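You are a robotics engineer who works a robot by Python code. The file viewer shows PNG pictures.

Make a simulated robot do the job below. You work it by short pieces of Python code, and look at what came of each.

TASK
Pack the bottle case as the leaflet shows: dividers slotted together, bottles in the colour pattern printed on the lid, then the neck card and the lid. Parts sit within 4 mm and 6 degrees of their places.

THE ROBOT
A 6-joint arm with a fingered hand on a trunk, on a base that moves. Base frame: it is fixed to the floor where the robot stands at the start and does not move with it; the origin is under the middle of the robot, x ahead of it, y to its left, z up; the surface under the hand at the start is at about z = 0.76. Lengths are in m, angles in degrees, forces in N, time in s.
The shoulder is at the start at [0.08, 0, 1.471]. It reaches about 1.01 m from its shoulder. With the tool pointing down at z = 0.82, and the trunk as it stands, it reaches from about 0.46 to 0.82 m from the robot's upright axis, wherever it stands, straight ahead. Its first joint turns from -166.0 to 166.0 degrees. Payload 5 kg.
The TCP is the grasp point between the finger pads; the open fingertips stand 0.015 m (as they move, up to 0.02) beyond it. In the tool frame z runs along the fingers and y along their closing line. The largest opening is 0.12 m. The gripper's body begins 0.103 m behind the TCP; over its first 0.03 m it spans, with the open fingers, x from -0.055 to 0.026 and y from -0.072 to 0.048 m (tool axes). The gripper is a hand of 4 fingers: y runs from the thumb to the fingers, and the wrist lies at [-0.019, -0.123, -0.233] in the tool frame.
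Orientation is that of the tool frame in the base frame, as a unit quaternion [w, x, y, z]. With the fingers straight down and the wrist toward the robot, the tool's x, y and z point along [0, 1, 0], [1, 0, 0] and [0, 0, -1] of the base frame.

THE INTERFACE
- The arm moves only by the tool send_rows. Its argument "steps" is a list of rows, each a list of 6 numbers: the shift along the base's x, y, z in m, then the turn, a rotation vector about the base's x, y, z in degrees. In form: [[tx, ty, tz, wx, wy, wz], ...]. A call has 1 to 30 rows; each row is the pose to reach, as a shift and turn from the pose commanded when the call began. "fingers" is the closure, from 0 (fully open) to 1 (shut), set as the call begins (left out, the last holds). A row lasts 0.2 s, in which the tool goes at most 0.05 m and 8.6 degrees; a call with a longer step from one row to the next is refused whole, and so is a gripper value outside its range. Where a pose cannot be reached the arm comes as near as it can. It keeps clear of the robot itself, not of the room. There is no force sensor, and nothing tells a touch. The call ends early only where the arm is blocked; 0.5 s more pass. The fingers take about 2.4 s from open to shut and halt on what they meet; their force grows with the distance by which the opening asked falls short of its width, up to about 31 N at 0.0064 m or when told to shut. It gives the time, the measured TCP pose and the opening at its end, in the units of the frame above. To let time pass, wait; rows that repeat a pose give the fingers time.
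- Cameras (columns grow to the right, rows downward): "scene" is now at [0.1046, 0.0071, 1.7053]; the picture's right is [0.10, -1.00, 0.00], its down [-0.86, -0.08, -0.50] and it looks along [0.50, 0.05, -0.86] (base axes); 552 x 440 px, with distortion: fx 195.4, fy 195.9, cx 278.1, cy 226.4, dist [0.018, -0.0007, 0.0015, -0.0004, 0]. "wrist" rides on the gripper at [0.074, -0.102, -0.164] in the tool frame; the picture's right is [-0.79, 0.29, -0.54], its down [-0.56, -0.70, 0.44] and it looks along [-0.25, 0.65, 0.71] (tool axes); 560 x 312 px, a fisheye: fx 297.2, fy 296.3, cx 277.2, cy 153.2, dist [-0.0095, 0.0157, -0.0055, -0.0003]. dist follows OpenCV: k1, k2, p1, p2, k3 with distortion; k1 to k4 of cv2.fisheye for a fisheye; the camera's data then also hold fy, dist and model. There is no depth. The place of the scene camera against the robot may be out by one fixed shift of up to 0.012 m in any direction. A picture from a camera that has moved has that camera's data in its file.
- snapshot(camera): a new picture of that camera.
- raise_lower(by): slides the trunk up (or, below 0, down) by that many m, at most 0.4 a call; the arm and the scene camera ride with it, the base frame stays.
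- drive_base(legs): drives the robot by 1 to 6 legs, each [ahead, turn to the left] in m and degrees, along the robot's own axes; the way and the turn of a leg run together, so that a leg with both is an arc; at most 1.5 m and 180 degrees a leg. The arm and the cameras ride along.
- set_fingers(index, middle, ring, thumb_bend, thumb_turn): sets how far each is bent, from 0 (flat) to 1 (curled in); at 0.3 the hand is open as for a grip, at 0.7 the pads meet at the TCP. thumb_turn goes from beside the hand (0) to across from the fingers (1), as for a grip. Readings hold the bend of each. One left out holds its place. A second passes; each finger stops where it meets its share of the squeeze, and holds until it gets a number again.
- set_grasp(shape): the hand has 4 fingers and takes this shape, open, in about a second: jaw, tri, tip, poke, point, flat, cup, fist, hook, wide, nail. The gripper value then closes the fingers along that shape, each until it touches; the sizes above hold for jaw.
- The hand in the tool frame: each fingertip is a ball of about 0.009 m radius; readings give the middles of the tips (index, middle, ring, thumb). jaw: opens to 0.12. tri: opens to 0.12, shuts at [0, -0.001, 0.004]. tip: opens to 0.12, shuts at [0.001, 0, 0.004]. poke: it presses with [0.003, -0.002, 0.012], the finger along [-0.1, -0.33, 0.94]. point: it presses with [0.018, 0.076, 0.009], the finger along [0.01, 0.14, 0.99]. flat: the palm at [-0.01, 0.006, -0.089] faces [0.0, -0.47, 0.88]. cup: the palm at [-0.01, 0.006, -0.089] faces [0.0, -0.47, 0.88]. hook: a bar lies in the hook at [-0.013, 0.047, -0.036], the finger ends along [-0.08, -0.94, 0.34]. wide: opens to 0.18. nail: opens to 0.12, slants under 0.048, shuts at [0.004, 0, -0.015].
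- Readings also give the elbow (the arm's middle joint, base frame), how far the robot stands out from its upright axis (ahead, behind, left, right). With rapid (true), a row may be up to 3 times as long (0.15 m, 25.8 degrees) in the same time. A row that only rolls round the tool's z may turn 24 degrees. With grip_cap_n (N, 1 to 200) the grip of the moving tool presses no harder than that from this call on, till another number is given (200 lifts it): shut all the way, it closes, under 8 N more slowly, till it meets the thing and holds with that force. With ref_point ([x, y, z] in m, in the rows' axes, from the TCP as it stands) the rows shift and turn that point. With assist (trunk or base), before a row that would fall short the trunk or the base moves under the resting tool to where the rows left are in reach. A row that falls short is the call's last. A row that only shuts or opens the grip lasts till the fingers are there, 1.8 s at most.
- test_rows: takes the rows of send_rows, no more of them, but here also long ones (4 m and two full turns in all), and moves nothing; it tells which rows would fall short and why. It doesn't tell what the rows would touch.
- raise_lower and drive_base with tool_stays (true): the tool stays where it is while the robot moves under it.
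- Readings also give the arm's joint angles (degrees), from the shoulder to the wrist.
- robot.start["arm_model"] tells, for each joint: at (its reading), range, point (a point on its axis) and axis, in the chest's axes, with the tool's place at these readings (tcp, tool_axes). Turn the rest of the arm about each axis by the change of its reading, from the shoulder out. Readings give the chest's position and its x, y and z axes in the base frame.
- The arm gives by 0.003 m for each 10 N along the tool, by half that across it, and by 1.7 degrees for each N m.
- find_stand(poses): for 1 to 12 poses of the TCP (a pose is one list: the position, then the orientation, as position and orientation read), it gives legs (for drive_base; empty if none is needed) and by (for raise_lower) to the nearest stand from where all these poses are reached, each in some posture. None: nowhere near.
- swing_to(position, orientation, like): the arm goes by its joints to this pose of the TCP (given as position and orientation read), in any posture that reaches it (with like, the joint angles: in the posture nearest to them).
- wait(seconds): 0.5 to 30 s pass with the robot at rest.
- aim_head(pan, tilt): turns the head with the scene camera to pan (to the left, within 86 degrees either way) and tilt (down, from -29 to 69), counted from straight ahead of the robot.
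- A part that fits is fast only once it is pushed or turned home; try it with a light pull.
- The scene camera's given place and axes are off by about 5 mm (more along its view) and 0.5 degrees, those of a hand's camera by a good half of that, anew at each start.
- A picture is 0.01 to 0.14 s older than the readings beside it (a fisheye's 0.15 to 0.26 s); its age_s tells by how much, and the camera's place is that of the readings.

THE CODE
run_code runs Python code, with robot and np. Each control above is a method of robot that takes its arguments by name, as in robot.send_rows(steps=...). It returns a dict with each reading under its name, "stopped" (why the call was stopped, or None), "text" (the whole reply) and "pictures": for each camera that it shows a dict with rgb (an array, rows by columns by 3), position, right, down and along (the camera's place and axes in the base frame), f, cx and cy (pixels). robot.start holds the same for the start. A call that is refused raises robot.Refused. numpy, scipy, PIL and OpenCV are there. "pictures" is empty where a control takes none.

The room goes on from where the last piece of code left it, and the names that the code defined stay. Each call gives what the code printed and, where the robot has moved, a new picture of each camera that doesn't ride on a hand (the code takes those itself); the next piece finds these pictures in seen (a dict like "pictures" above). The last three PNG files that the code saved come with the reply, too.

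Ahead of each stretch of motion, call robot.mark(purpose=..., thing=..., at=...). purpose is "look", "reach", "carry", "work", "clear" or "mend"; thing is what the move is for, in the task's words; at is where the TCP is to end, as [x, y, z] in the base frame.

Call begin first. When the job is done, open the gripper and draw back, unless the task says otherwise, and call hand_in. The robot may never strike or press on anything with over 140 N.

Request:
begin()

```text
The code runs in /workdir/runs/start0.
t: 0.0
position: [0.7127, -0.0682, 1.0348]
orientation: [0.0, 0.707, 0.707, 0.0]
opening: 0.1194
shape: jaw
bend: [0.3, 0.3, 0.3, 0.3, 0.97]
fingertips: [[0.0084, 0.0678, 0.0038], [-0.0138, 0.0685, 0.0051], [-0.0363, 0.0686, -0.0001], [0.0005, -0.0696, 0.0021]]
joint angles: [9.9, 25.1, 0.0, 97.1, 5.9, -85.6, -8.4]
elbow: [0.285, -0.0341, 1.1205]
trunk travel left (down, up): [-0.75, 0.09]
robot x, y, heading: [0.0015, 0.0048, 0.1]
stands out: [0.803, 0.296, 0.338, 0.338]
chest position: [0.0002, 0.0008, 1.4713]
chest axes: [[1.0, 0.0, -0.0001], [0.0, 1.0, 0.0], [0.0001, 0.0, 1.0]]
head pan, tilt: [5.5, 59.7]
at 0 s; pictures: scene
```

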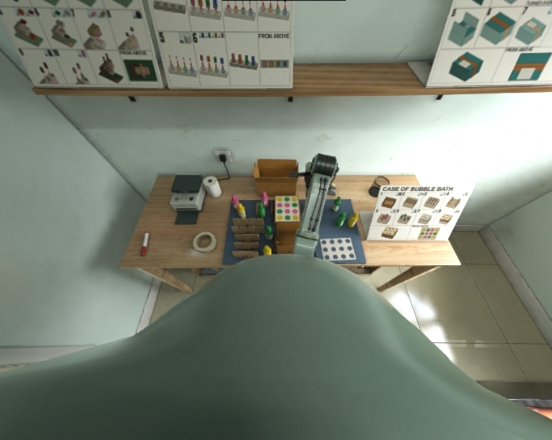

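```python
import numpy as np, cv2, json
from PIL import Image
print({k:(v if k!='pictures' else list(v.keys())) for k,v in robot.start.items() if k not in('text',)})
s=robot.start['pictures']['scene']
print({k:v for k,v in s.items() if k!='rgb'})
def crop(p,box,sc,name):
    im=Image.fromarray(p['rgb'] if isinstance(p,dict) else p).crop(box)
    im=im.resize((int(im.width*sc),int(im.height*sc)),Image.BICUBIC); im.save(name)
crop(s,(200,140,380,280),6,'a.png')
crop(s,(355,170,485,255),8,'b.png')
w=robot.snapshot(camera='wrist')
print(w.keys()); w=w['pictures']['wrist']
print({k:v for k,v in w.items() if k!='rgb'})
crop(w,(0,0,560,312),2,'c.png')
```

```text
{'stopped': None, 't': 0.0, 'position': [0.7127, -0.0682, 1.0348], 'orientation': [0.0, 0.707, 0.707, 0.0], 'opening': 0.1194, 'shape': 'jaw', 'bend': [0.3, 0.3, 0.3, 0.3, 0.97], 'fingertips': [[0.0084, 0.0678, 0.0038], [-0.0138, 0.0685, 0.0051], [-0.0363, 0.0686, -0.0001], [0.0005, -0.0696, 0.0021]], 'joint angles': [9.9, 25.1, 0.0, 97.1, 5.9, -85.6, -8.4], 'elbow': [0.285, -0.0341, 1.1205], 'trunk travel left (down, up)': [-0.75, 0.09], 'robot x, y, heading': [0.0015, 0.0048, 0.1], 'stands out': [0.803, 0.296, 0.338, 0.338], 'chest position': [0.0002, 0.0008, 1.4713], 'chest axes': [[1.0, 0.0, -0.0001], [0.0, 1.0, 0.0], [0.0001, 0.0, 1.0]], 'head pan, tilt': [5.5, 59.7], 'pictures': ['scene', 'wrist'], 'arm_model': {'at': [9.87, 25.1, 0.0, 97.11, 5.94, -85.64, -8.36], 'range': [[-164.0, 164.0], [-66.0, 124.0], [0.0, 0.0], [2.0, 147.0], [-164.0, 164.0], [-115.0, 115.0], [-172.0, 172.0]], 'point': [[0.0799, 0.0, 0.1051], [0.0799, 0.0, 0.0001], [0.1309, -0.0088, -0.1105], [0.2846, -0.0356, -0.3522], [0.3956, -0.0549, -0.3269], [0.5882, -0.0884, -0.2037], [0.6303, -0.0884, -0.2596]], 'axis': [[0.0001, 0.0, -1.0], [-0.1714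, -0.9852, 0.0], [0.0, 0.0, 0.0], [-0.1714, -0.9852, 0.0], [0.8335, -0.145, 0.5332], [-0.1162, -0.9894, -0.0875], [0.602, -0.0001, -0.7985]], 'slides': [False, False, False, False, False, False, False], 'tcp': [0.7112, -0.069, -0.4367], 'tool_axes': [[0.0001, 1.0, -0.0001], [1.0, -0.0001, 0.0002], [0.0002, -0.0001, -1.0]]}}
{'position': array([0.1046, 0.0071, 1.7053]), 'right': array([ 0.0958, -0.9954,  0.    ]), 'down': array([-0.8596, -0.0827, -0.5043]), 'along': array([ 0.502 ,  0.0483, -0.8635]), 'f': 195.4, 'cx': 278.1, 'cy': 226.4, 'fy': 195.9, 'dist': array([ 0.018 , -0.0007,  0.0015, -0.0004,  0.    ]), 'model': 'radial', 'age_s': 0.032}
dict_keys(['stopped', 'text', 'taken', 'pictures'])
{'position': array([0.6083, 0.0049, 1.1975]), 'right': array([ 0.291 , -0.7881,  0.5424]), 'down': array([-0.7003, -0.5617, -0.4405]), 'along': array([ 0.6518, -0.2517, -0.7154]), 'f': 297.2, 'cx': 277.2, 'cy': 153.2, 'fy': 296.3, 'dist': array([-0.0095,  0.0157, -0.0055, -0.0003]), 'model': 'fisheye', 'age_s': 0.192}
at 0 s; pictures: a.png, b.png, c.png
```

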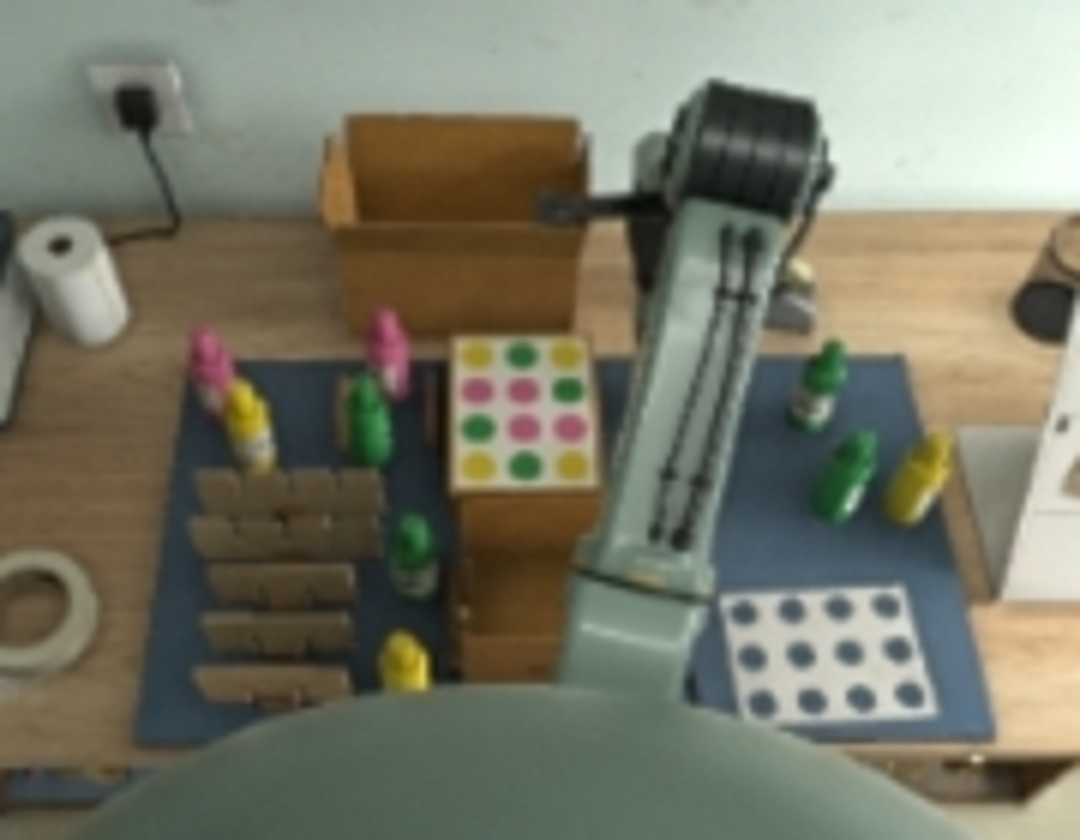

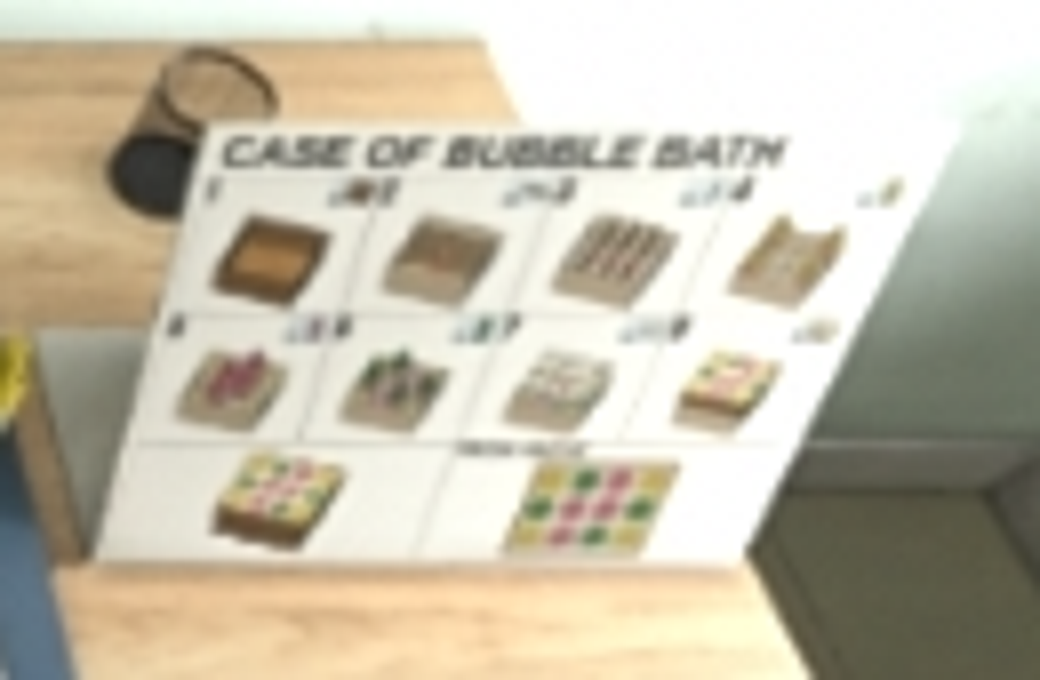

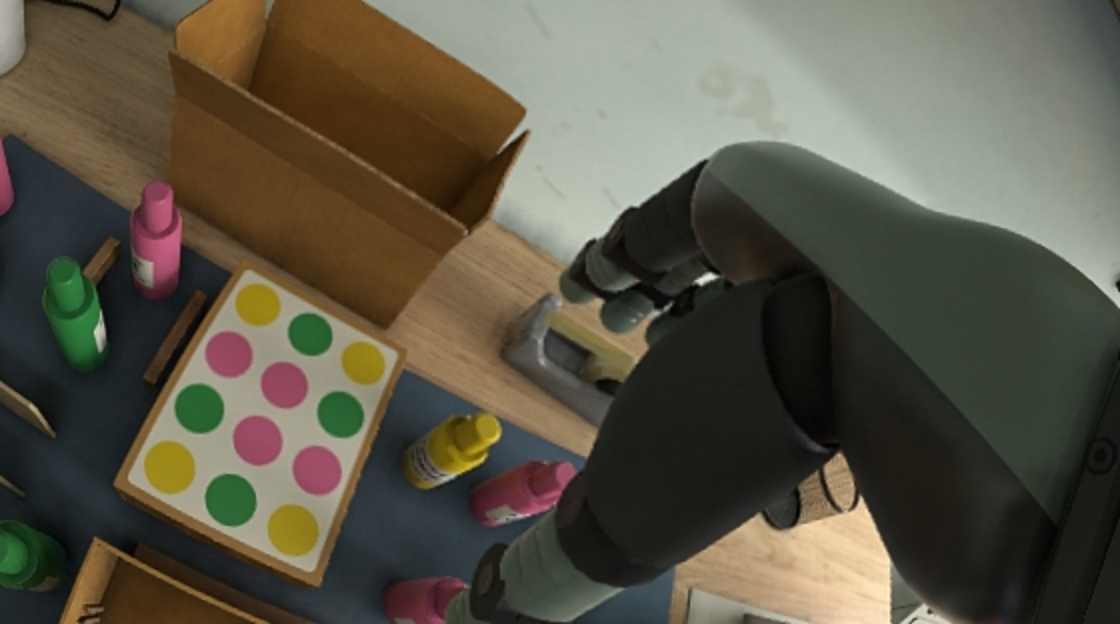

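```python
from scipy.spatial.transform import Rotation as Rot
def Kof(p): return np.array([[p['f'],0,p['cx']],[0,p['fy'],p['cy']],[0,0,1.]])
def Rof(p):
    R=np.array([p['right'],p['down'],p['along']],float).T
    u,_,vt=np.linalg.svd(R); return u@vt
def rays(p,uv):
    uv=np.array(uv,float).reshape(-1,1,2)
    if p['model']=='fisheye': n=cv2.fisheye.undistortPoints(uv,Kof(p),np.array(p['dist'],float).reshape(4,1))
    else: n=cv2.undistortPoints(uv,Kof(p),np.array(p['dist'],float))
    n=n.reshape(-1,2); d=np.c_[n,np.ones(len(n))]@Rof(p).T
    return d/np.linalg.norm(d,axis=1,keepdims=True)
def onz(p,uv,z):
    d=rays(p,uv); o=np.array(p['position']); t=(z-o[2])/d[:,2]
    return o+d*t[:,None]
def proj(p,X):
    X=np.array(X,float).reshape(-1,3); c=(X-np.array(p['position']))@Rof(p)
    if p['model']=='fisheye':
        r=np.hypot(c[:,0],c[:,1]); th=np.arctan2(r,c[:,2]); k=p['dist']
        td=th*(1+k[0]*th**2+k[1]*th**4+k[2]*th**6+k[3]*th**8); sc=td/np.maximum(r,1e-9)
        return np.c_[p['f']*c[:,0]*sc+p['cx'],p['fy']*c[:,1]*sc+p['cy']]
    uv,_=cv2.projectPoints(c.reshape(-1,1,3),np.zeros(3),np.zeros(3),Kof(p),np.array(p['dist'],float))
    return uv.reshape(-1,2)
def tri(obs):
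    A=np.zeros((3,3));b=np.zeros(3)
    for p,uv in obs:
        d=rays(p,uv)[0];M=np.eye(3)-np.outer(d,d);A+=M;b+=M@np.array(p['position'])
    X=np.linalg.solve(A,b)
    return X,[np.round(proj(p,X)[0]-np.array(uv),1) for p,uv in obs]
def ortho(p,z,xr,yr,res=0.001,name=None,grid=0.05):
    xs=np.arange(xr[1],xr[0],-res); ys=np.arange(yr[1],yr[0],-res)
    Y,X=np.meshgrid(ys,xs); P=np.c_[X.ravel(),Y.ravel(),np.full(X.size,z)]
    uv=proj(p,P).astype(np.float32).reshape(X.shape+(2,))
    im=cv2.remap(p['rgb'],uv[...,0],uv[...,1],cv2.INTER_CUBIC)
    if grid:
        im=im.copy()
        ov=im.copy()
        for x in np.arange(np.ceil(xr[0]/grid)*grid,xr[1],grid):
            r=int(round((xr[1]-x)/res)); cv2.line(ov,(0,r),(im.shape[1],r),(255,255,255),1); cv2.putText(im,'%.3f'%x,(2,r-2),0,0.4,(255,0,0),1);cv2.putText(ov,'%.3f'%x,(2,r-2),0,0.4,(255,0,0),1)
        for y in np.arange(np.ceil(yr[0]/grid)*grid,yr[1],grid):
            c=int(round((yr[1]-y)/res)); cv2.line(ov,(c,0),(c,im.shape[0]),(255,255,255),1); cv2.putText(im,'%.3f'%y,(c+2,12),0,0.4,(255,0,0),1);cv2.putText(ov,'%.3f'%y,(c+2,12),0,0.4,(255,0,0),1)
        im=cv2.addWeighted(im,0.7,ov,0.3,0)
    if name: Image.fromarray(im).save(name)
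    return im
s0=s; w0=w
ortho(s0,0.76,(0.4,1.0),(-0.45,0.45),0.0008,'a.png')
ortho(w0,0.76,(0.5,1.0),(-0.3,0.3),0.0006,'b.png')
def sc(u,v): return (200+(u+.5)/6-.5,140+(v+.5)/6-.5)
def wc(u,v): return ((u+.5)/2-.5,(v+.5)/2-.5)
for a,b in [((477,355),(257,303)),((569,355),(363,363)),((478,466),(169,467)),((573,466),(293,529)),((386,316),(157,192)),((365,380),(62,270))]:
    print(tri([(s0,sc(*a)),(w0,wc(*b))]))
```

```text
(array([0.77896956, 0.06750041, 0.84964912]), [array([-0.2, -0.1]), array([0.4, 0.8])])
(array([ 0.79153421, -0.01457053,  0.84269847]), [array([-0.6,  0. ]), array([2.3, 1.3])])
(array([0.66206746, 0.05507443, 0.84266509]), [array([-0.1, -0. ]), array([0.3, 0.3])])
(array([ 0.67289084, -0.02662972,  0.83774252]), [array([-0.3,  0. ]), array([1.3, 0.6])])
(array([0.76767626, 0.14607609, 0.90855107]), [array([-0.1, -0.1]), array([-0. ,  0.5])])
(array([0.69711283, 0.15451512, 0.90763592]), [array([-0., -0.]), array([0. , 0.2])])
at 0 s; pictures: a.png, b.png
```

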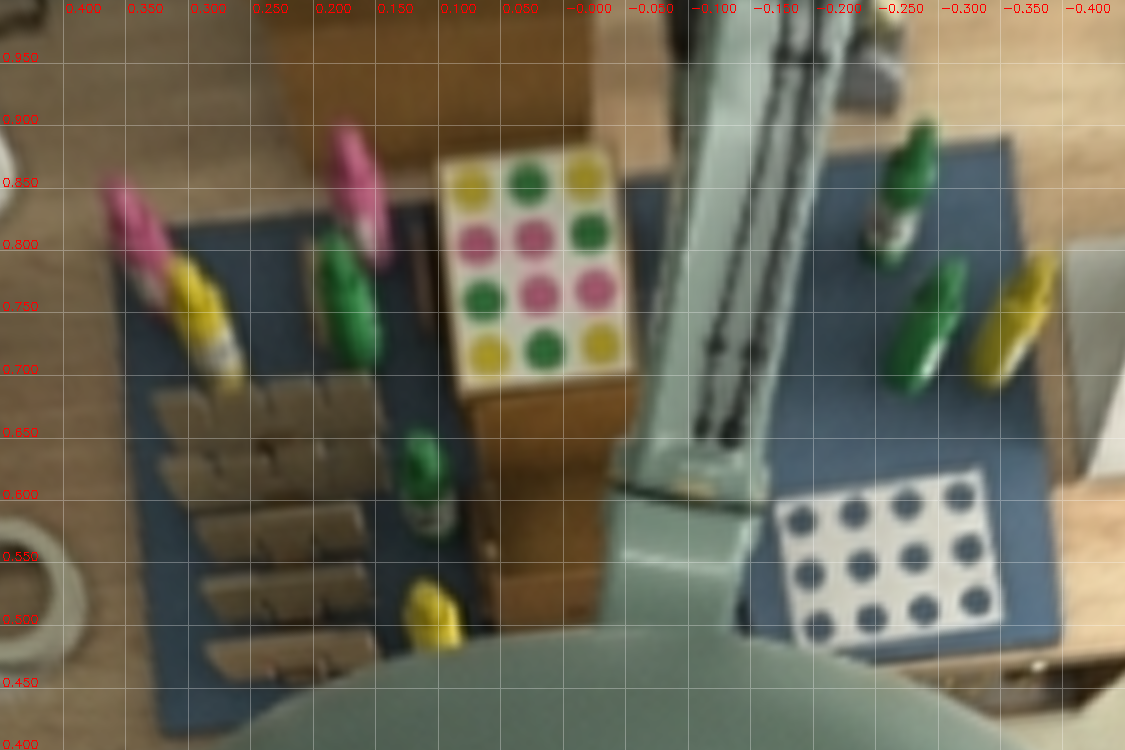

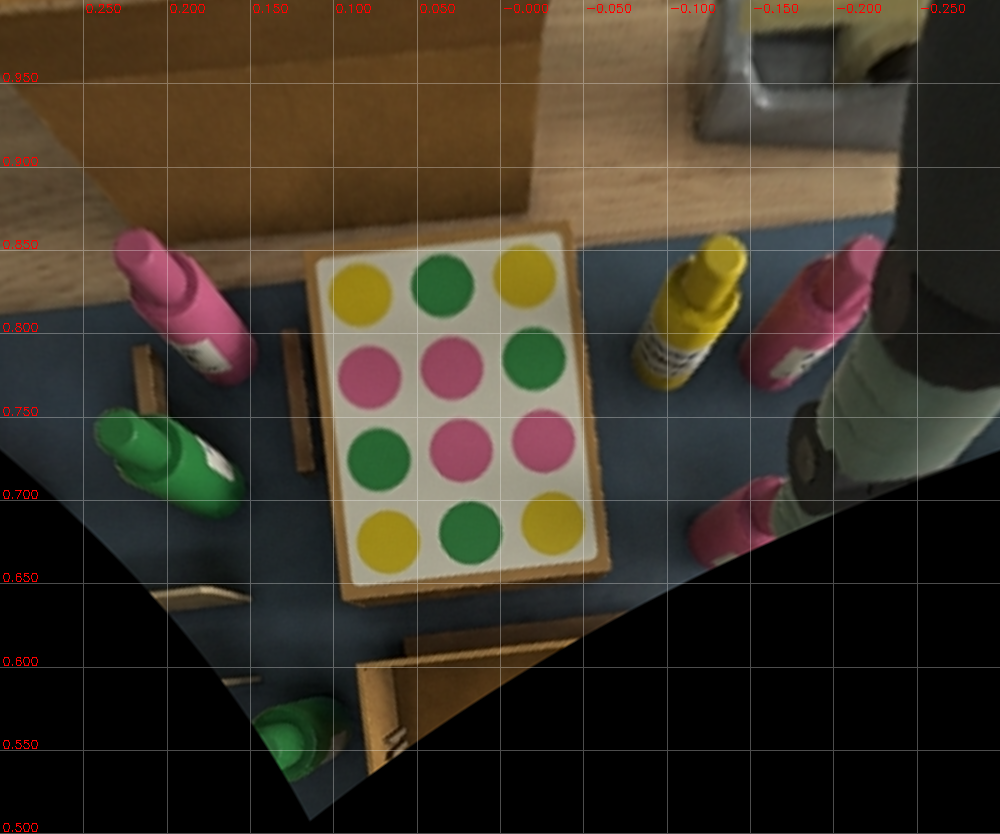

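```python
from scipy.optimize import least_squares
AM=robot.start['arm_model']
q0=np.array(AM['at']);PT=np.array(AM['point']);AX=np.array(AM['axis']);RNG=np.array(AM['range'])
T0=np.array(AM['tcp']);R0=np.array(AM['tool_axes']).T
def fk(q,chest=np.array([0.0002,0.0008,1.4713])):
    R=np.eye(3);t=np.zeros(3);pts=[]
    for i in range(7):
        pts.append(R@PT[i]+t+chest)
        if np.linalg.norm(AX[i])<.5: continue
        Ri=Rot.from_rotvec(AX[i]/np.linalg.norm(AX[i])*np.radians(q[i]-q0[i])).as_matrix()
        t=R@(PT[i]-Ri@PT[i])+t; R=R@Ri
    return R@T0+t+chest,R@R0,np.array(pts)
idx=[0,1,3,4,5,6]
def ik(p,R,chestz=1.4713,qi=None,cx=0.0,cy=0.0):
    ch=np.array([cx,cy,chestz]); qi=q0 if qi is None else np.array(qi,float)
    def f(x):
        q=np.zeros(7);q[idx]=x;a,b,_=fk(q,ch)
        return np.r_[(a-p)*5,Rot.from_matrix(b@R.T).as_rotvec()]
    r=least_squares(f,np.clip(qi[idx],RNG[idx,0]+.01,RNG[idx,1]-.01),bounds=(RNG[idx,0],RNG[idx,1]))
    q=np.zeros(7);q[idx]=r.x
    return q,np.linalg.norm(r.fun),fk(q,ch)[2]
RD=np.array([[0,1,0],[1,0,0],[0,0,-1.]])
def Rz(a): return Rot.from_euler('z',a,degrees=True).as_matrix()
def Rx(a): return Rot.from_euler('x',a,degrees=True).as_matrix()
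def Ry(a): return Rot.from_euler('y',a,degrees=True).as_matrix()
np.set_printoptions(precision=4,suppress=True,linewidth=150)
for cz in [1.47,1.37,1.27,1.2]:
    print('chest',cz)
    for p,yaw in [((.62,.22,.82),5),((.46,.2,.82),5),((.46,.2,.95),5),((.5,0,.85),5),((.5,0,.85),95),((.5,0,.85),-85),((.5,0,1.0),5),((.5,0,1.0),95),((.5,0,1.0),-85),((.8,-.26,.89),0),((.76,.33,.89),20),((.76,.33,1.02),20)]:
        q,e,P=ik(np.array(p),Rz(yaw)@RD,cz)
        print(p,yaw,np.round(q[idx]),round(e,3),'elbow',np.round(P[3],2),'wr',np.round(P[5],2))
```

```text
chest 1.47
(0.62, 0.22, 0.82) 5 [-24.  12.  81. -14. -58.  23.] 0.0 elbow [0.19 0.05 1.08] wr [0.5  0.19 1.05]
(0.46, 0.2, 0.82) 5 [-33. -10. 105. -19. -63.  32.] 0.0 elbow [ 0.05 -0.02  1.06] wr [0.34 0.17 1.05]
(0.46, 0.2, 0.95) 5 [-33.  -7. 124. -17. -84.  25.] 0.0 elbow [ 0.07 -0.01  1.06] wr [0.34 0.17 1.18]
(0.5, 0, 0.85) 5 [  6. -11. 111.   7. -63. -12.] 0.0 elbow [0.04 0.   1.06] wr [ 0.38 -0.03  1.08]
(0.5, 0, 0.85) 95 [  15.   12.   85.   36. -108. -102.] 0.0 elbow [ 0.2  -0.03  1.08] wr [ 0.53 -0.12  1.08]
(0.5, 0, 0.85) -85 [ -17.    4.   95.  -37. -105.   94.] 0.0 elbow [0.14 0.02 1.07] wr [0.47 0.12 1.08]
(0.5, 0, 1.0) 5 [  6.  -5. 131.   6. -90.  -9.] 0.0 elbow [ 0.08 -0.    1.06] wr [ 0.38 -0.03  1.23]
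(0.5, 0, 1.0) 95 [  16.   11.  109.   44. -115.  -86.] 0.218 elbow [ 0.19 -0.03  1.08] wr [ 0.49 -0.12  1.21]
(0.5, 0, 1.0) -85 [ -17.    5.  118.  -44. -115.   78.] 0.145 elbow [0.15 0.02 1.07] wr [0.44 0.11 1.22]
(0.8, -0.26, 0.89) 0 [ 25.  50.  26.  21. -44. -36.] 0.0 elbow [ 0.39 -0.14  1.24] wr [ 0.68 -0.28  1.12]
(0.76, 0.33, 0.89) 20 [-25.  41.  45.  -4. -49.   7.] 0.0 elbow [0.35 0.13 1.19] wr [0.65 0.27 1.12]
(0.76, 0.33, 1.02) 20 [-25.  41.  67.  -3. -71.   5.] 0.0 elbow [0.35 0.13 1.19] wr [0.65 0.27 1.25]
chest 1.37
(0.62, 0.22, 0.82) 5 [-24.  13.  96. -12. -74.  19.] 0.0 elbow [0.19 0.05 0.98] wr [0.5  0.19 1.05]
(0.46, 0.2, 0.82) 5 [-33.  -8. 120. -17. -79.  27.] 0.0 elbow [ 0.06 -0.01  0.96] wr [0.34 0.17 1.05]
(0.46, 0.2, 0.95) 5 [ -33.    1.  135.  -17. -102.   20.] 0.0 elbow [0.12 0.03 0.96] wr [0.34 0.17 1.18]
(0.5, 0, 0.85) 5 [  6.  -8. 125.   7. -81. -10.] 0.0 elbow [0.06 0.   0.96] wr [ 0.38 -0.03  1.08]
(0.5, 0, 0.85) 95 [  15.   12.  101.   41. -115.  -91.] 0.105 elbow [ 0.2  -0.03  0.98] wr [ 0.51 -0.12  1.07]
(0.5, 0, 0.85) -85 [ -17.    5.  110.  -41. -115.   83.] 0.043 elbow [0.15 0.02 0.97] wr [0.46 0.12 1.08]
(0.5, 0, 1.0) 5 [   6.    6.  141.    7. -110.   -6.] 0.0 elbow [ 0.16 -0.01  0.97] wr [ 0.38 -0.03  1.23]
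(0.5, 0, 1.0) 95 [  19.   12.  120.   54. -115.  -74.] 0.415 elbow [ 0.2  -0.04  0.98] wr [ 0.46 -0.13  1.18]
(0.5, 0, 1.0) -85 [ -19.    6.  129.  -51. -115.   67.] 0.334 elbow [0.16 0.03 0.97] wr [0.41 0.11 1.18]
(0.8, -0.26, 0.89) 0 [ 25.  45.  53.  16. -65. -28.] 0.0 elbow [ 0.37 -0.13  1.11] wr [ 0.68 -0.28  1.12]
(0.76, 0.33, 0.89) 20 [-25.  40.  63.  -3. -66.   6.] 0.0 elbow [0.34 0.12 1.08] wr [0.65 0.27 1.12]
(0.76, 0.33, 1.02) 20 [-25.  46.  75.  -3. -84.   5.] 0.0 elbow [0.37 0.14 1.11] wr [0.65 0.27 1.25]
chest 1.27
(0.62, 0.22, 0.82) 5 [-24.  17. 107. -12. -89.  16.] 0.0 elbow [0.22 0.07 0.89] wr [0.5  0.19 1.05]
(0.46, 0.2, 0.82) 5 [-33.  -2. 132. -17. -97.  21.] 0.0 elbow [0.1  0.01 0.86] wr [0.34 0.17 1.05]
(0.46, 0.2, 0.95) 5 [ -34.   11.  143.  -19. -115.   14.] 0.083 elbow [0.17 0.06 0.88] wr [0.33 0.16 1.17]
(0.5, 0, 0.85) 5 [   6.    0.  136.    7. -100.   -7.] 0.0 elbow [ 0.12 -0.    0.86] wr [ 0.38 -0.03  1.08]
(0.5, 0, 0.85) 95 [  17.   11.  115.   48. -115.  -80.] 0.322 elbow [ 0.19 -0.03  0.88] wr [ 0.47 -0.12  1.05]
(0.5, 0, 0.85) -85 [ -18.    5.  124.  -47. -115.   73.] 0.242 elbow [0.15 0.02 0.87] wr [0.42 0.11 1.05]
(0.5, 0, 1.0) 5 [   8.   13.  147.   11. -115.   -4.] 0.2 elbow [ 0.21 -0.02  0.88] wr [ 0.36 -0.04  1.19]
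(0.5, 0, 1.0) 95 [  23.   19.  125.   70. -115.  -59.] 0.558 elbow [ 0.24 -0.07  0.9 ] wr [ 0.45 -0.16  1.15]
(0.5, 0, 1.0) -85 [ -23.   13.  135.  -66. -115.   53.] 0.489 elbow [0.2  0.05 0.88] wr [0.39 0.14 1.15]
(0.8, -0.26, 0.89) 0 [ 25.  48.  64.  15. -79. -24.] 0.0 elbow [ 0.38 -0.14  1.03] wr [ 0.68 -0.28  1.12]
(0.76, 0.33, 0.89) 20 [-25.  44.  73.  -3. -80.   5.] 0.0 elbow [0.36 0.13 1.  ] wr [0.65 0.27 1.12]
(0.76, 0.33, 1.02) 20 [-25.  53.  78.  -3. -94.   4.] 0.0 elbow [0.4  0.15 1.06] wr [0.65 0.27 1.25]
chest 1.2
(0.62, 0.22, 0.82) 5 [ -24.   23.  112.  -12. -100.   14.] 0.0 elbow [0.26 0.08 0.84] wr [0.5  0.19 1.05]
(0.46, 0.2, 0.82) 5 [ -33.    6.  138.  -18. -110.   17.] 0.0 elbow [0.15 0.04 0.8 ] wr [0.34 0.17 1.05]
(0.46, 0.2, 0.95) 5 [ -36.   15.  147.  -25. -115.   11.] 0.255 elbow [0.19 0.08 0.82] wr [0.31 0.17 1.13]
(0.5, 0, 0.85) 5 [   6.    9.  142.    7. -114.   -6.] 0.0 elbow [ 0.18 -0.01  0.8 ] wr [ 0.38 -0.03  1.08]
(0.5, 0, 0.85) 95 [  19.   13.  122.   57. -115.  -72.] 0.449 elbow [ 0.2  -0.04  0.81] wr [ 0.45 -0.13  1.03]
(0.5, 0, 0.85) -85 [ -20.    7.  131.  -53. -115.   65.] 0.368 elbow [0.16 0.03 0.8 ] wr [0.4  0.12 1.03]
(0.5, 0, 1.0) 5 [  14.   19.  147.   23. -115.    0.] 0.388 elbow [ 0.25 -0.04  0.83] wr [ 0.36 -0.07  1.15]
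(0.5, 0, 1.0) 95 [  26.   28.  125.   83. -115.  -46.] 0.606 elbow [ 0.28 -0.1   0.86] wr [ 0.45 -0.18  1.14]
(0.5, 0, 1.0) -85 [ -27.   23.  135.  -81. -115.   38.] 0.552 elbow [0.25 0.09 0.84] wr [0.4  0.17 1.14]
(0.8, -0.26, 0.89) 0 [ 25.  53.  68.  15. -86. -21.] 0.0 elbow [ 0.39 -0.15  0.98] wr [ 0.68 -0.28  1.12]
(0.76, 0.33, 0.89) 20 [-25.  49.  76.  -3. -88.   4.] 0.0 elbow [0.38 0.14 0.96] wr [0.65 0.27 1.12]
(0.76, 0.33, 1.02) 20 [ -25.   60.   77.   -3. -100.    4.] 0.0 elbow [0.42 0.16 1.03] wr [0.65 0.27 1.25]
at 0 s; pictures: none, as the robot has not moved
```

```python
from scipy.spatial.transform import Slerp
def q2R(q): return Rot.from_quat([q[1],q[2],q[3],q[0]]).as_matrix()
def R2q(R):
    x,y,z,w=Rot.from_matrix(R).as_quat(); return [w,x,y,z]
ST={'p':np.array(robot.start['position']),'R':RD.copy(),'r':robot.start}
PICS=[]
def mkrows(wps,v=0.04,wv=7.0,ease=True):
    # wps: list of (p,R); returns absolute poses
    P=[ST['p']]+[np.array(a,float) for a,b in wps]; Rs=[ST['R']]
    for a,b in wps: Rs.append(Rs[-1] if b is None else b)
    L=[0]
    for i in range(1,len(P)):
        L.append(L[-1]+max(np.linalg.norm(P[i]-P[i-1])/v,np.degrees(Rot.from_matrix(Rs[i]@Rs[i-1].T).magnitude())/wv,1e-6))
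    sl=Slerp(L,Rot.from_matrix(np.array(Rs))); P=np.array(P)
    if ease and L[-1]>1.5:
        n=int(np.ceil(L[-1]+1)); wgt=np.ones(n); wgt[0]=.6; wgt[-1]=.4
        ss=np.cumsum(wgt)/wgt.sum()*L[-1]
    else:
        n=max(1,int(np.ceil(L[-1]-1e-6))); ss=np.arange(1,n+1)/n*L[-1]
    ss=np.minimum(ss,L[-1])
    return [(np.array([np.interp(t,L,P[:,k]) for k in range(3)]),sl(t).as_matrix()) for t in ss]
def torel(poses): return [list(map(float,np.r_[p-ST['p'],np.degrees(Rot.from_matrix(R@ST['R'].T).as_rotvec())])) for p,R in poses]
def report(r):
    p=np.array(r['position']);R=q2R(r['orientation'])
    print('t',r['t'],'p',p,'err mm',np.round((p-ST['p'])*1000,1),'deg',np.round(np.degrees(Rot.from_matrix(R@ST['R'].T).as_rotvec()),2),'open',r['opening'],'stopped',r['stopped'])
def send(poses,**kw):
    r=None
    for i in range(0,len(poses),30):
        ch=poses[i:i+30]
        r=robot.send_rows(steps=torel(ch),**kw); ST['r']=r
        if r['stopped']:
            print('STOPPED',r['text']); ST['p']=np.array(r['position']);ST['R']=q2R(r['orientation']); raise RuntimeError('stopped')
        ST['p'],ST['R']=ch[-1][0].copy(),ch[-1][1].copy()
    report(r); return r
def go(wps,v=0.04,wv=7.0,ease=True,hold=0,**kw):
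    ps=mkrows(wps,v,wv,ease); return send(ps+[ps[-1]]*hold,**kw)
def test(wps,v=0.04,wv=7.0):
    ps=mkrows(wps,v,wv); 
    if len(ps)>30: ps=[ps[int(i)] for i in np.linspace(0,len(ps)-1,30)]
    print(robot.test_rows(steps=torel(ps))['text'])
def snap(name=None,scl=2):
    p=dict(robot.snapshot(camera='wrist')['pictures']['wrist'])
    r=ST['r']; p['tp']=np.array(r['position']);p['tR']=q2R(r['orientation']);p['cp']=ST['p'].copy();p['cR']=ST['R'].copy();p['tips']=np.array(r['fingertips'])
    PICS.append(p); print('pic',len(PICS)-1)
    if name: crop(p,(0,0,560,312),scl,name)
    return p
w0=dict(w0); w0['tp']=np.array(robot.start['position']);w0['tR']=q2R(robot.start['orientation']);w0['cp']=ST['p'].copy();w0['cR']=RD.copy();PICS.append(w0)
robot.mark(purpose='look',thing='case and dividers',at=[0.53,-0.03,1.03])
r=go([((0.53,-0.03,1.03),Rz(5)@RD)])
print(r['text'])
snap('a.png');
```

```text
t 1.9 p [ 0.5291 -0.0314  1.0284] err mm [-0.9 -1.4 -1.6] deg [-0.07 -0.25 -0.22] open 0.1198 stopped None
t: 1.9
position: [0.5291, -0.0314, 1.0284]
orientation: [0.002, 0.677, 0.736, 0.001]
opening: 0.1198
shape: jaw
bend: [0.3, 0.3, 0.3, 0.3, 0.97]
fingertips: [[0.0084, 0.0678, 0.0038], [-0.0138, 0.0685, 0.0051], [-0.0363, 0.0686, -0.0001], [0.0005, -0.0696, 0.0021]]
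joint angles: [10.5, 1.8, 0.0, 129.6, 9.1, -95.0, -11.5]
elbow: [0.1291, -0.0087, 1.0668]
joints allow a turn about the tool's z of: [70.0, -50.0]
trunk travel left (down, up): [-0.75, 0.09]
robot x, y, heading: [0.0015, 0.0048, 0.1]
stands out: [0.622, 0.296, 0.338, 0.338]
chest position: [0.0004, 0.0007, 1.4713]
chest axes: [[1.0, 0.0, -0.0002], [0.0, 1.0, 0.0001], [0.0002, -0.0001, 1.0]]
head pan, tilt: [5.5, 59.7]
pic 1
at 2 s; pictures: scene, a.png
```

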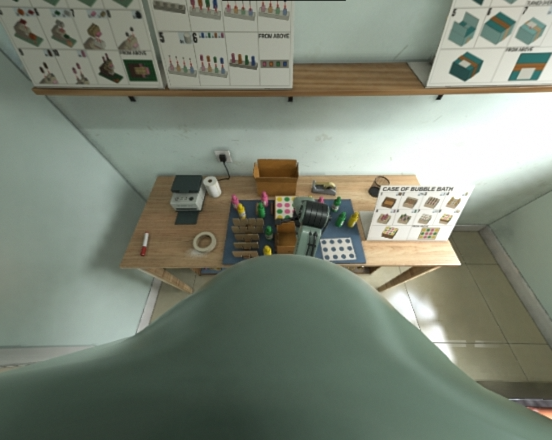

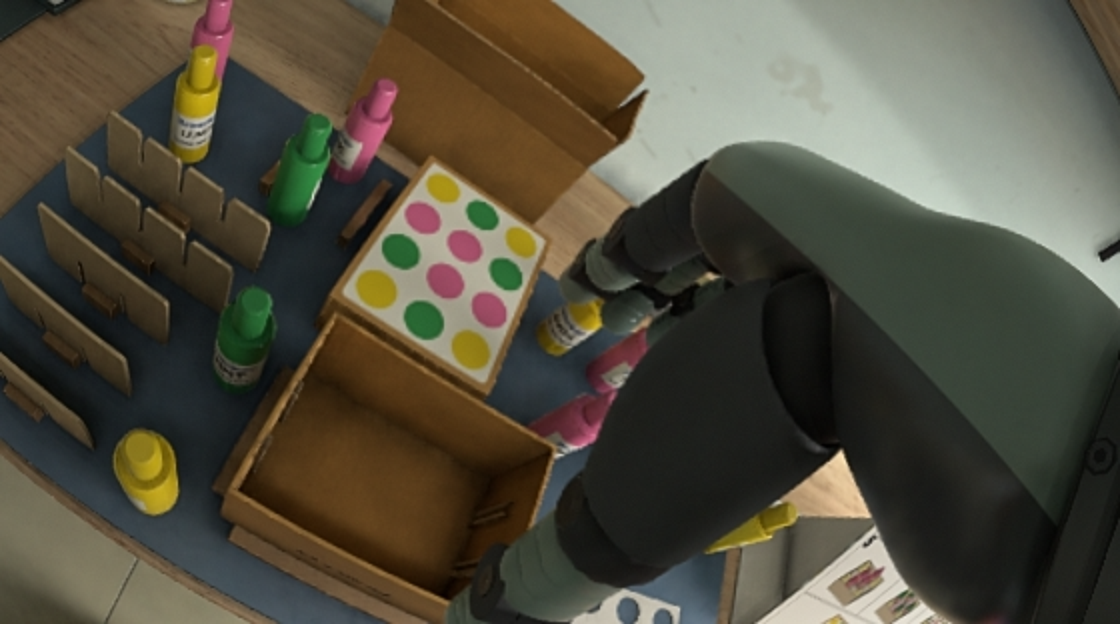

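```python
def zoom(p,box,scl,name,marks=None,gamma=1.0):
    im=Image.fromarray(p['rgb']).crop(box); im=im.resize((int(im.width*scl),int(im.height*scl)),Image.LANCZOS)
    a=np.array(im)
    if gamma!=1: a=(255*(a/255.)**gamma).astype(np.uint8)
    a=np.ascontiguousarray(a)
    st=10 if scl>=5 else 20
    for u in range(int(np.ceil(box[0]/st)*st),box[2],st):
        x=int((u-box[0]+.5)*scl); cv2.line(a,(x,0),(x,6),(255,255,0),1); cv2.putText(a,str(u),(x-10,18),0,.38,(255,255,0),1)
    for v in range(int(np.ceil(box[1]/st)*st),box[3],st):
        y=int((v-box[1]+.5)*scl); cv2.line(a,(0,y),(6,y),(255,255,0),1); cv2.putText(a,str(v),(8,y+4),0,.38,(255,255,0),1)
    if marks is not None:
        for m in marks:
            m=np.array(m,float).reshape(-1,3)
            if len(m)>1: m=np.vstack([np.linspace(m[i],m[i+1],8) for i in range(len(m)-1)])
            uv=(proj(p,m)-np.array(box[:2])+.5)*scl
            if len(uv)==1: cv2.drawMarker(a,tuple(int(round(t)) for t in uv[0]),(255,0,0),cv2.MARKER_CROSS,9,1)
            else: cv2.polylines(a,[np.round(uv*16).astype(np.int32)],False,(0,255,255),1,cv2.LINE_AA,4)
    Image.fromarray(a).save(name)
def zc(box,scl): return lambda x,y:(box[0]+x/scl-.5,box[1]+y/scl-.5)
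w1=PICS[1]
zoom(w1,(90,140,300,312),5,'a.png',gamma=.7)
zoom(w1,(0,40,160,260),5,'b.png',gamma=.7)
zoom(w1,(360,250,480,312),8,'c.png')
```

```text
at 2 s; pictures: a.png, b.png, c.png
```

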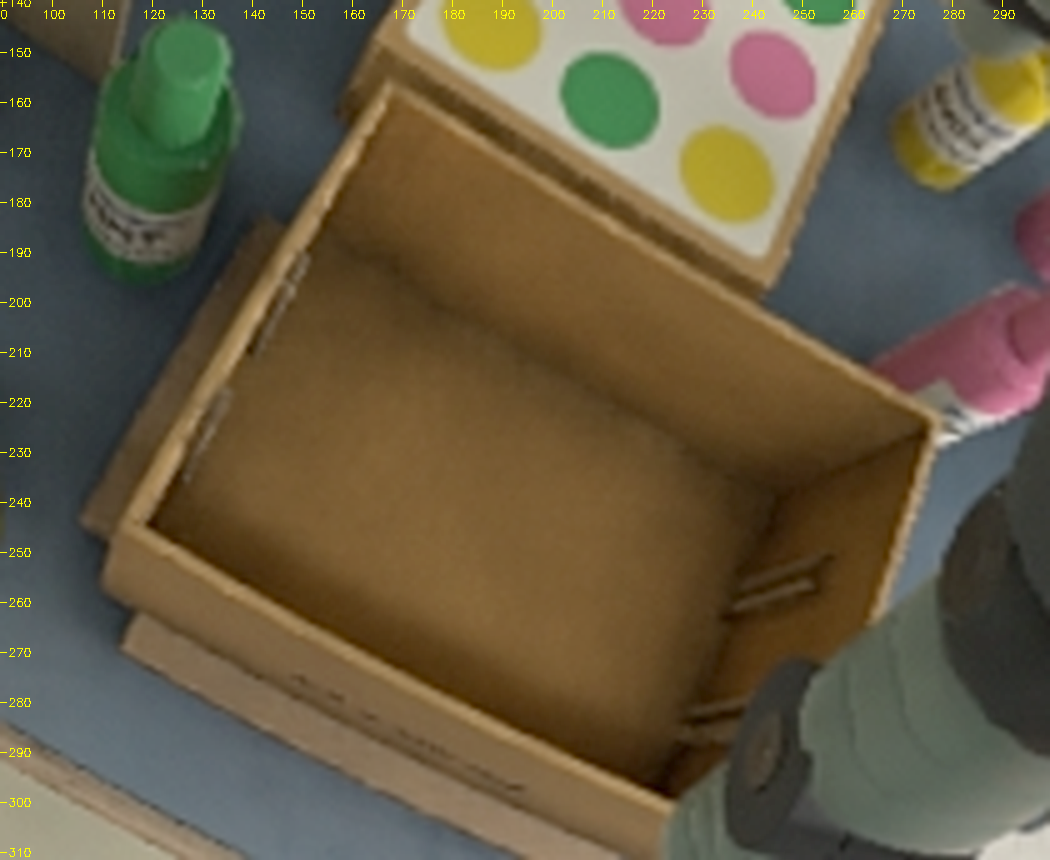

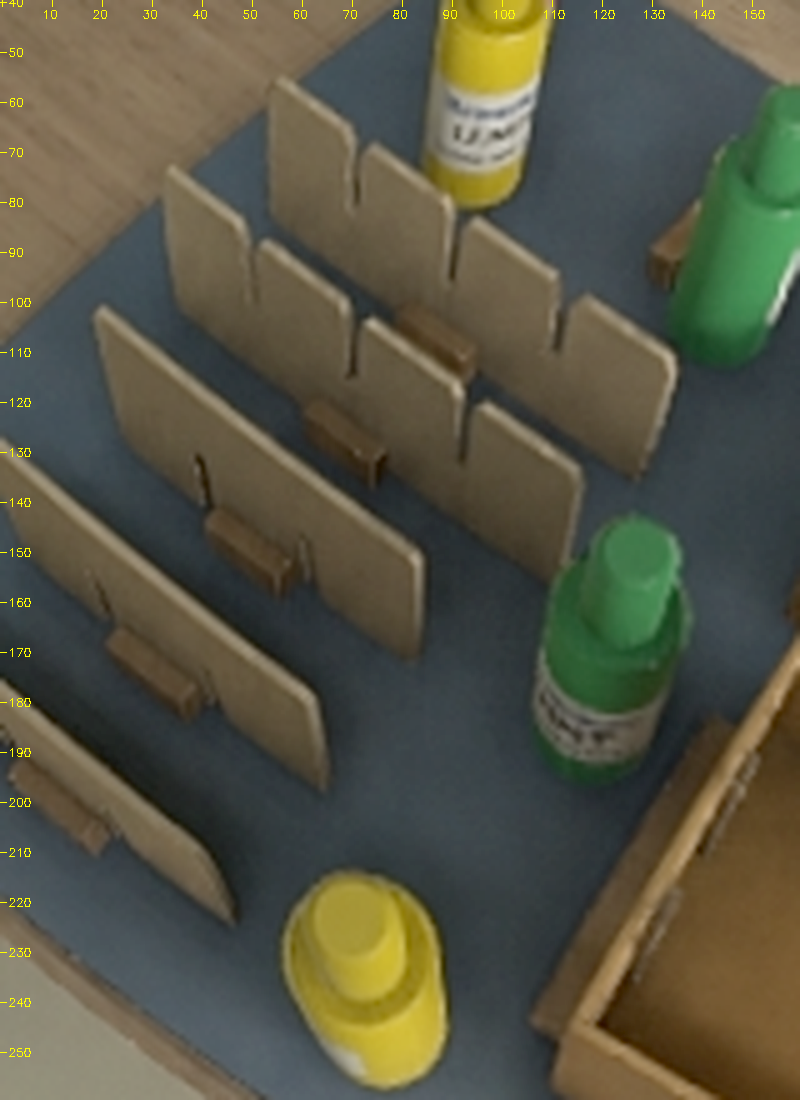

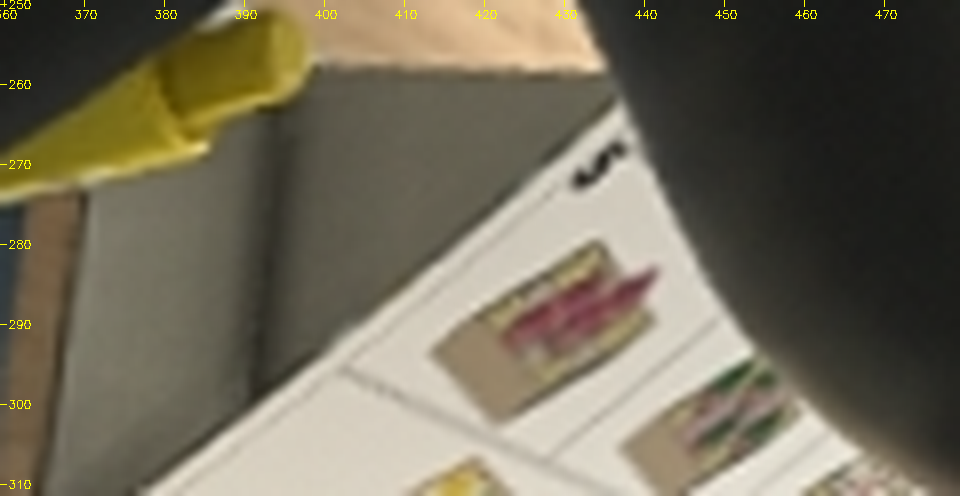

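```python
robot.mark(purpose='reach',thing='long divider',at=[0.53,0.17,0.99])
r=robot.set_grasp(shape='tri'); print(r['fingertips'],r['bend'],r['opening'])
r=go([((0.53,0.17,0.99),Rz(5)@RD)],fingers=0.72)
print(r['fingertips'],r['bend'])
snap('a.png');
```

```text
[[0.011, 0.068, 0.0041], [-0.0116, 0.0687, 0.0048], [-0.0326, -0.0087, -0.0599], [-0.0001, -0.0696, 0.0025]] [0.31, 0.3, 0.92, 0.3, 0.97] 0.1184
t 4.7 p [0.529  0.1684 0.9894] err mm [-1.  -1.6 -0.6] deg [ 0.    0.   -0.06] open 0.0359 stopped None
[[0.0108, 0.0205, 0.0037], [-0.0112, 0.0217, 0.0029], [-0.0332, -0.0077, -0.0667], [0.0012, -0.0248, 0.0024]] [0.63, 0.63, 0.96, 0.57, 1.0]
pic 2
at 5 s; pictures: scene, a.png
```

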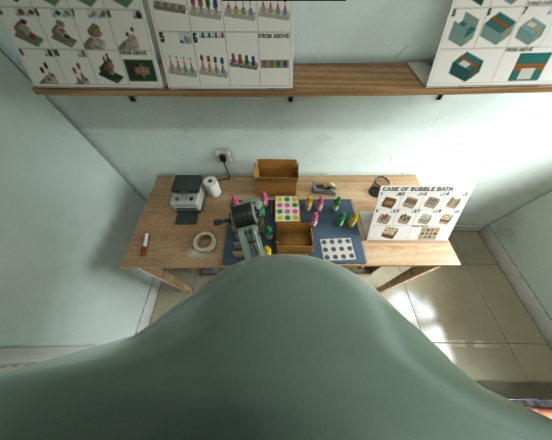

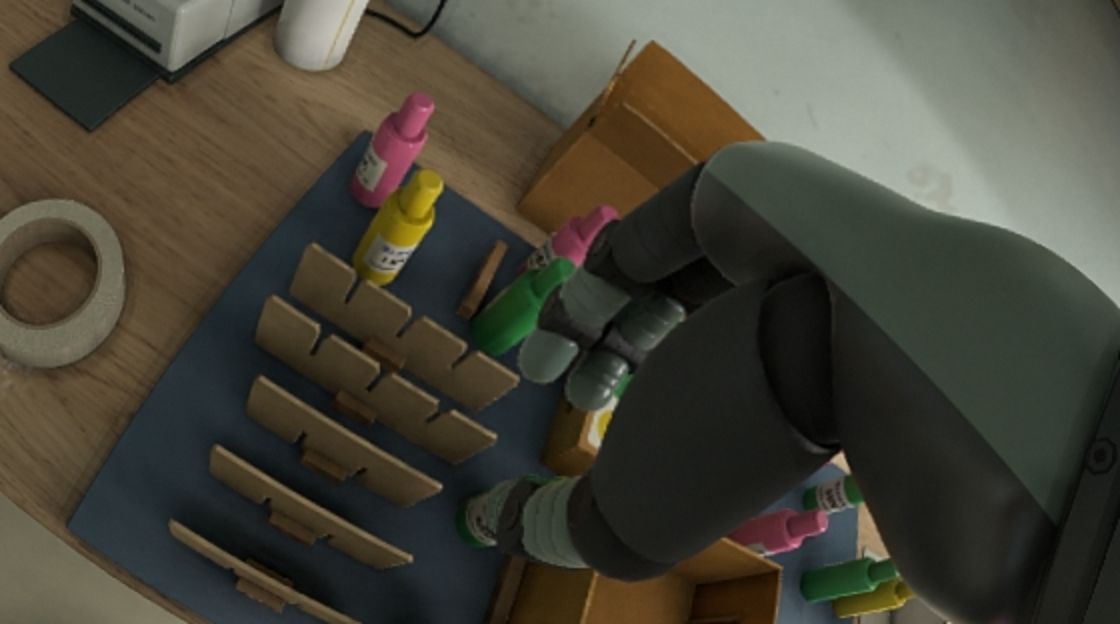

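```python
w2=PICS[2]; s1=dict(seen['scene'])
zoom(w2,(70,110,270,312),5,'a.png',gamma=.7)
zoom(s1,(260,180,380,275),9,'b.png',gamma=.8)
zoom(w2,(230,240,470,312),5,'c.png',gamma=.7)
```

```text
at 5 s; pictures: a.png, b.png, c.png
```

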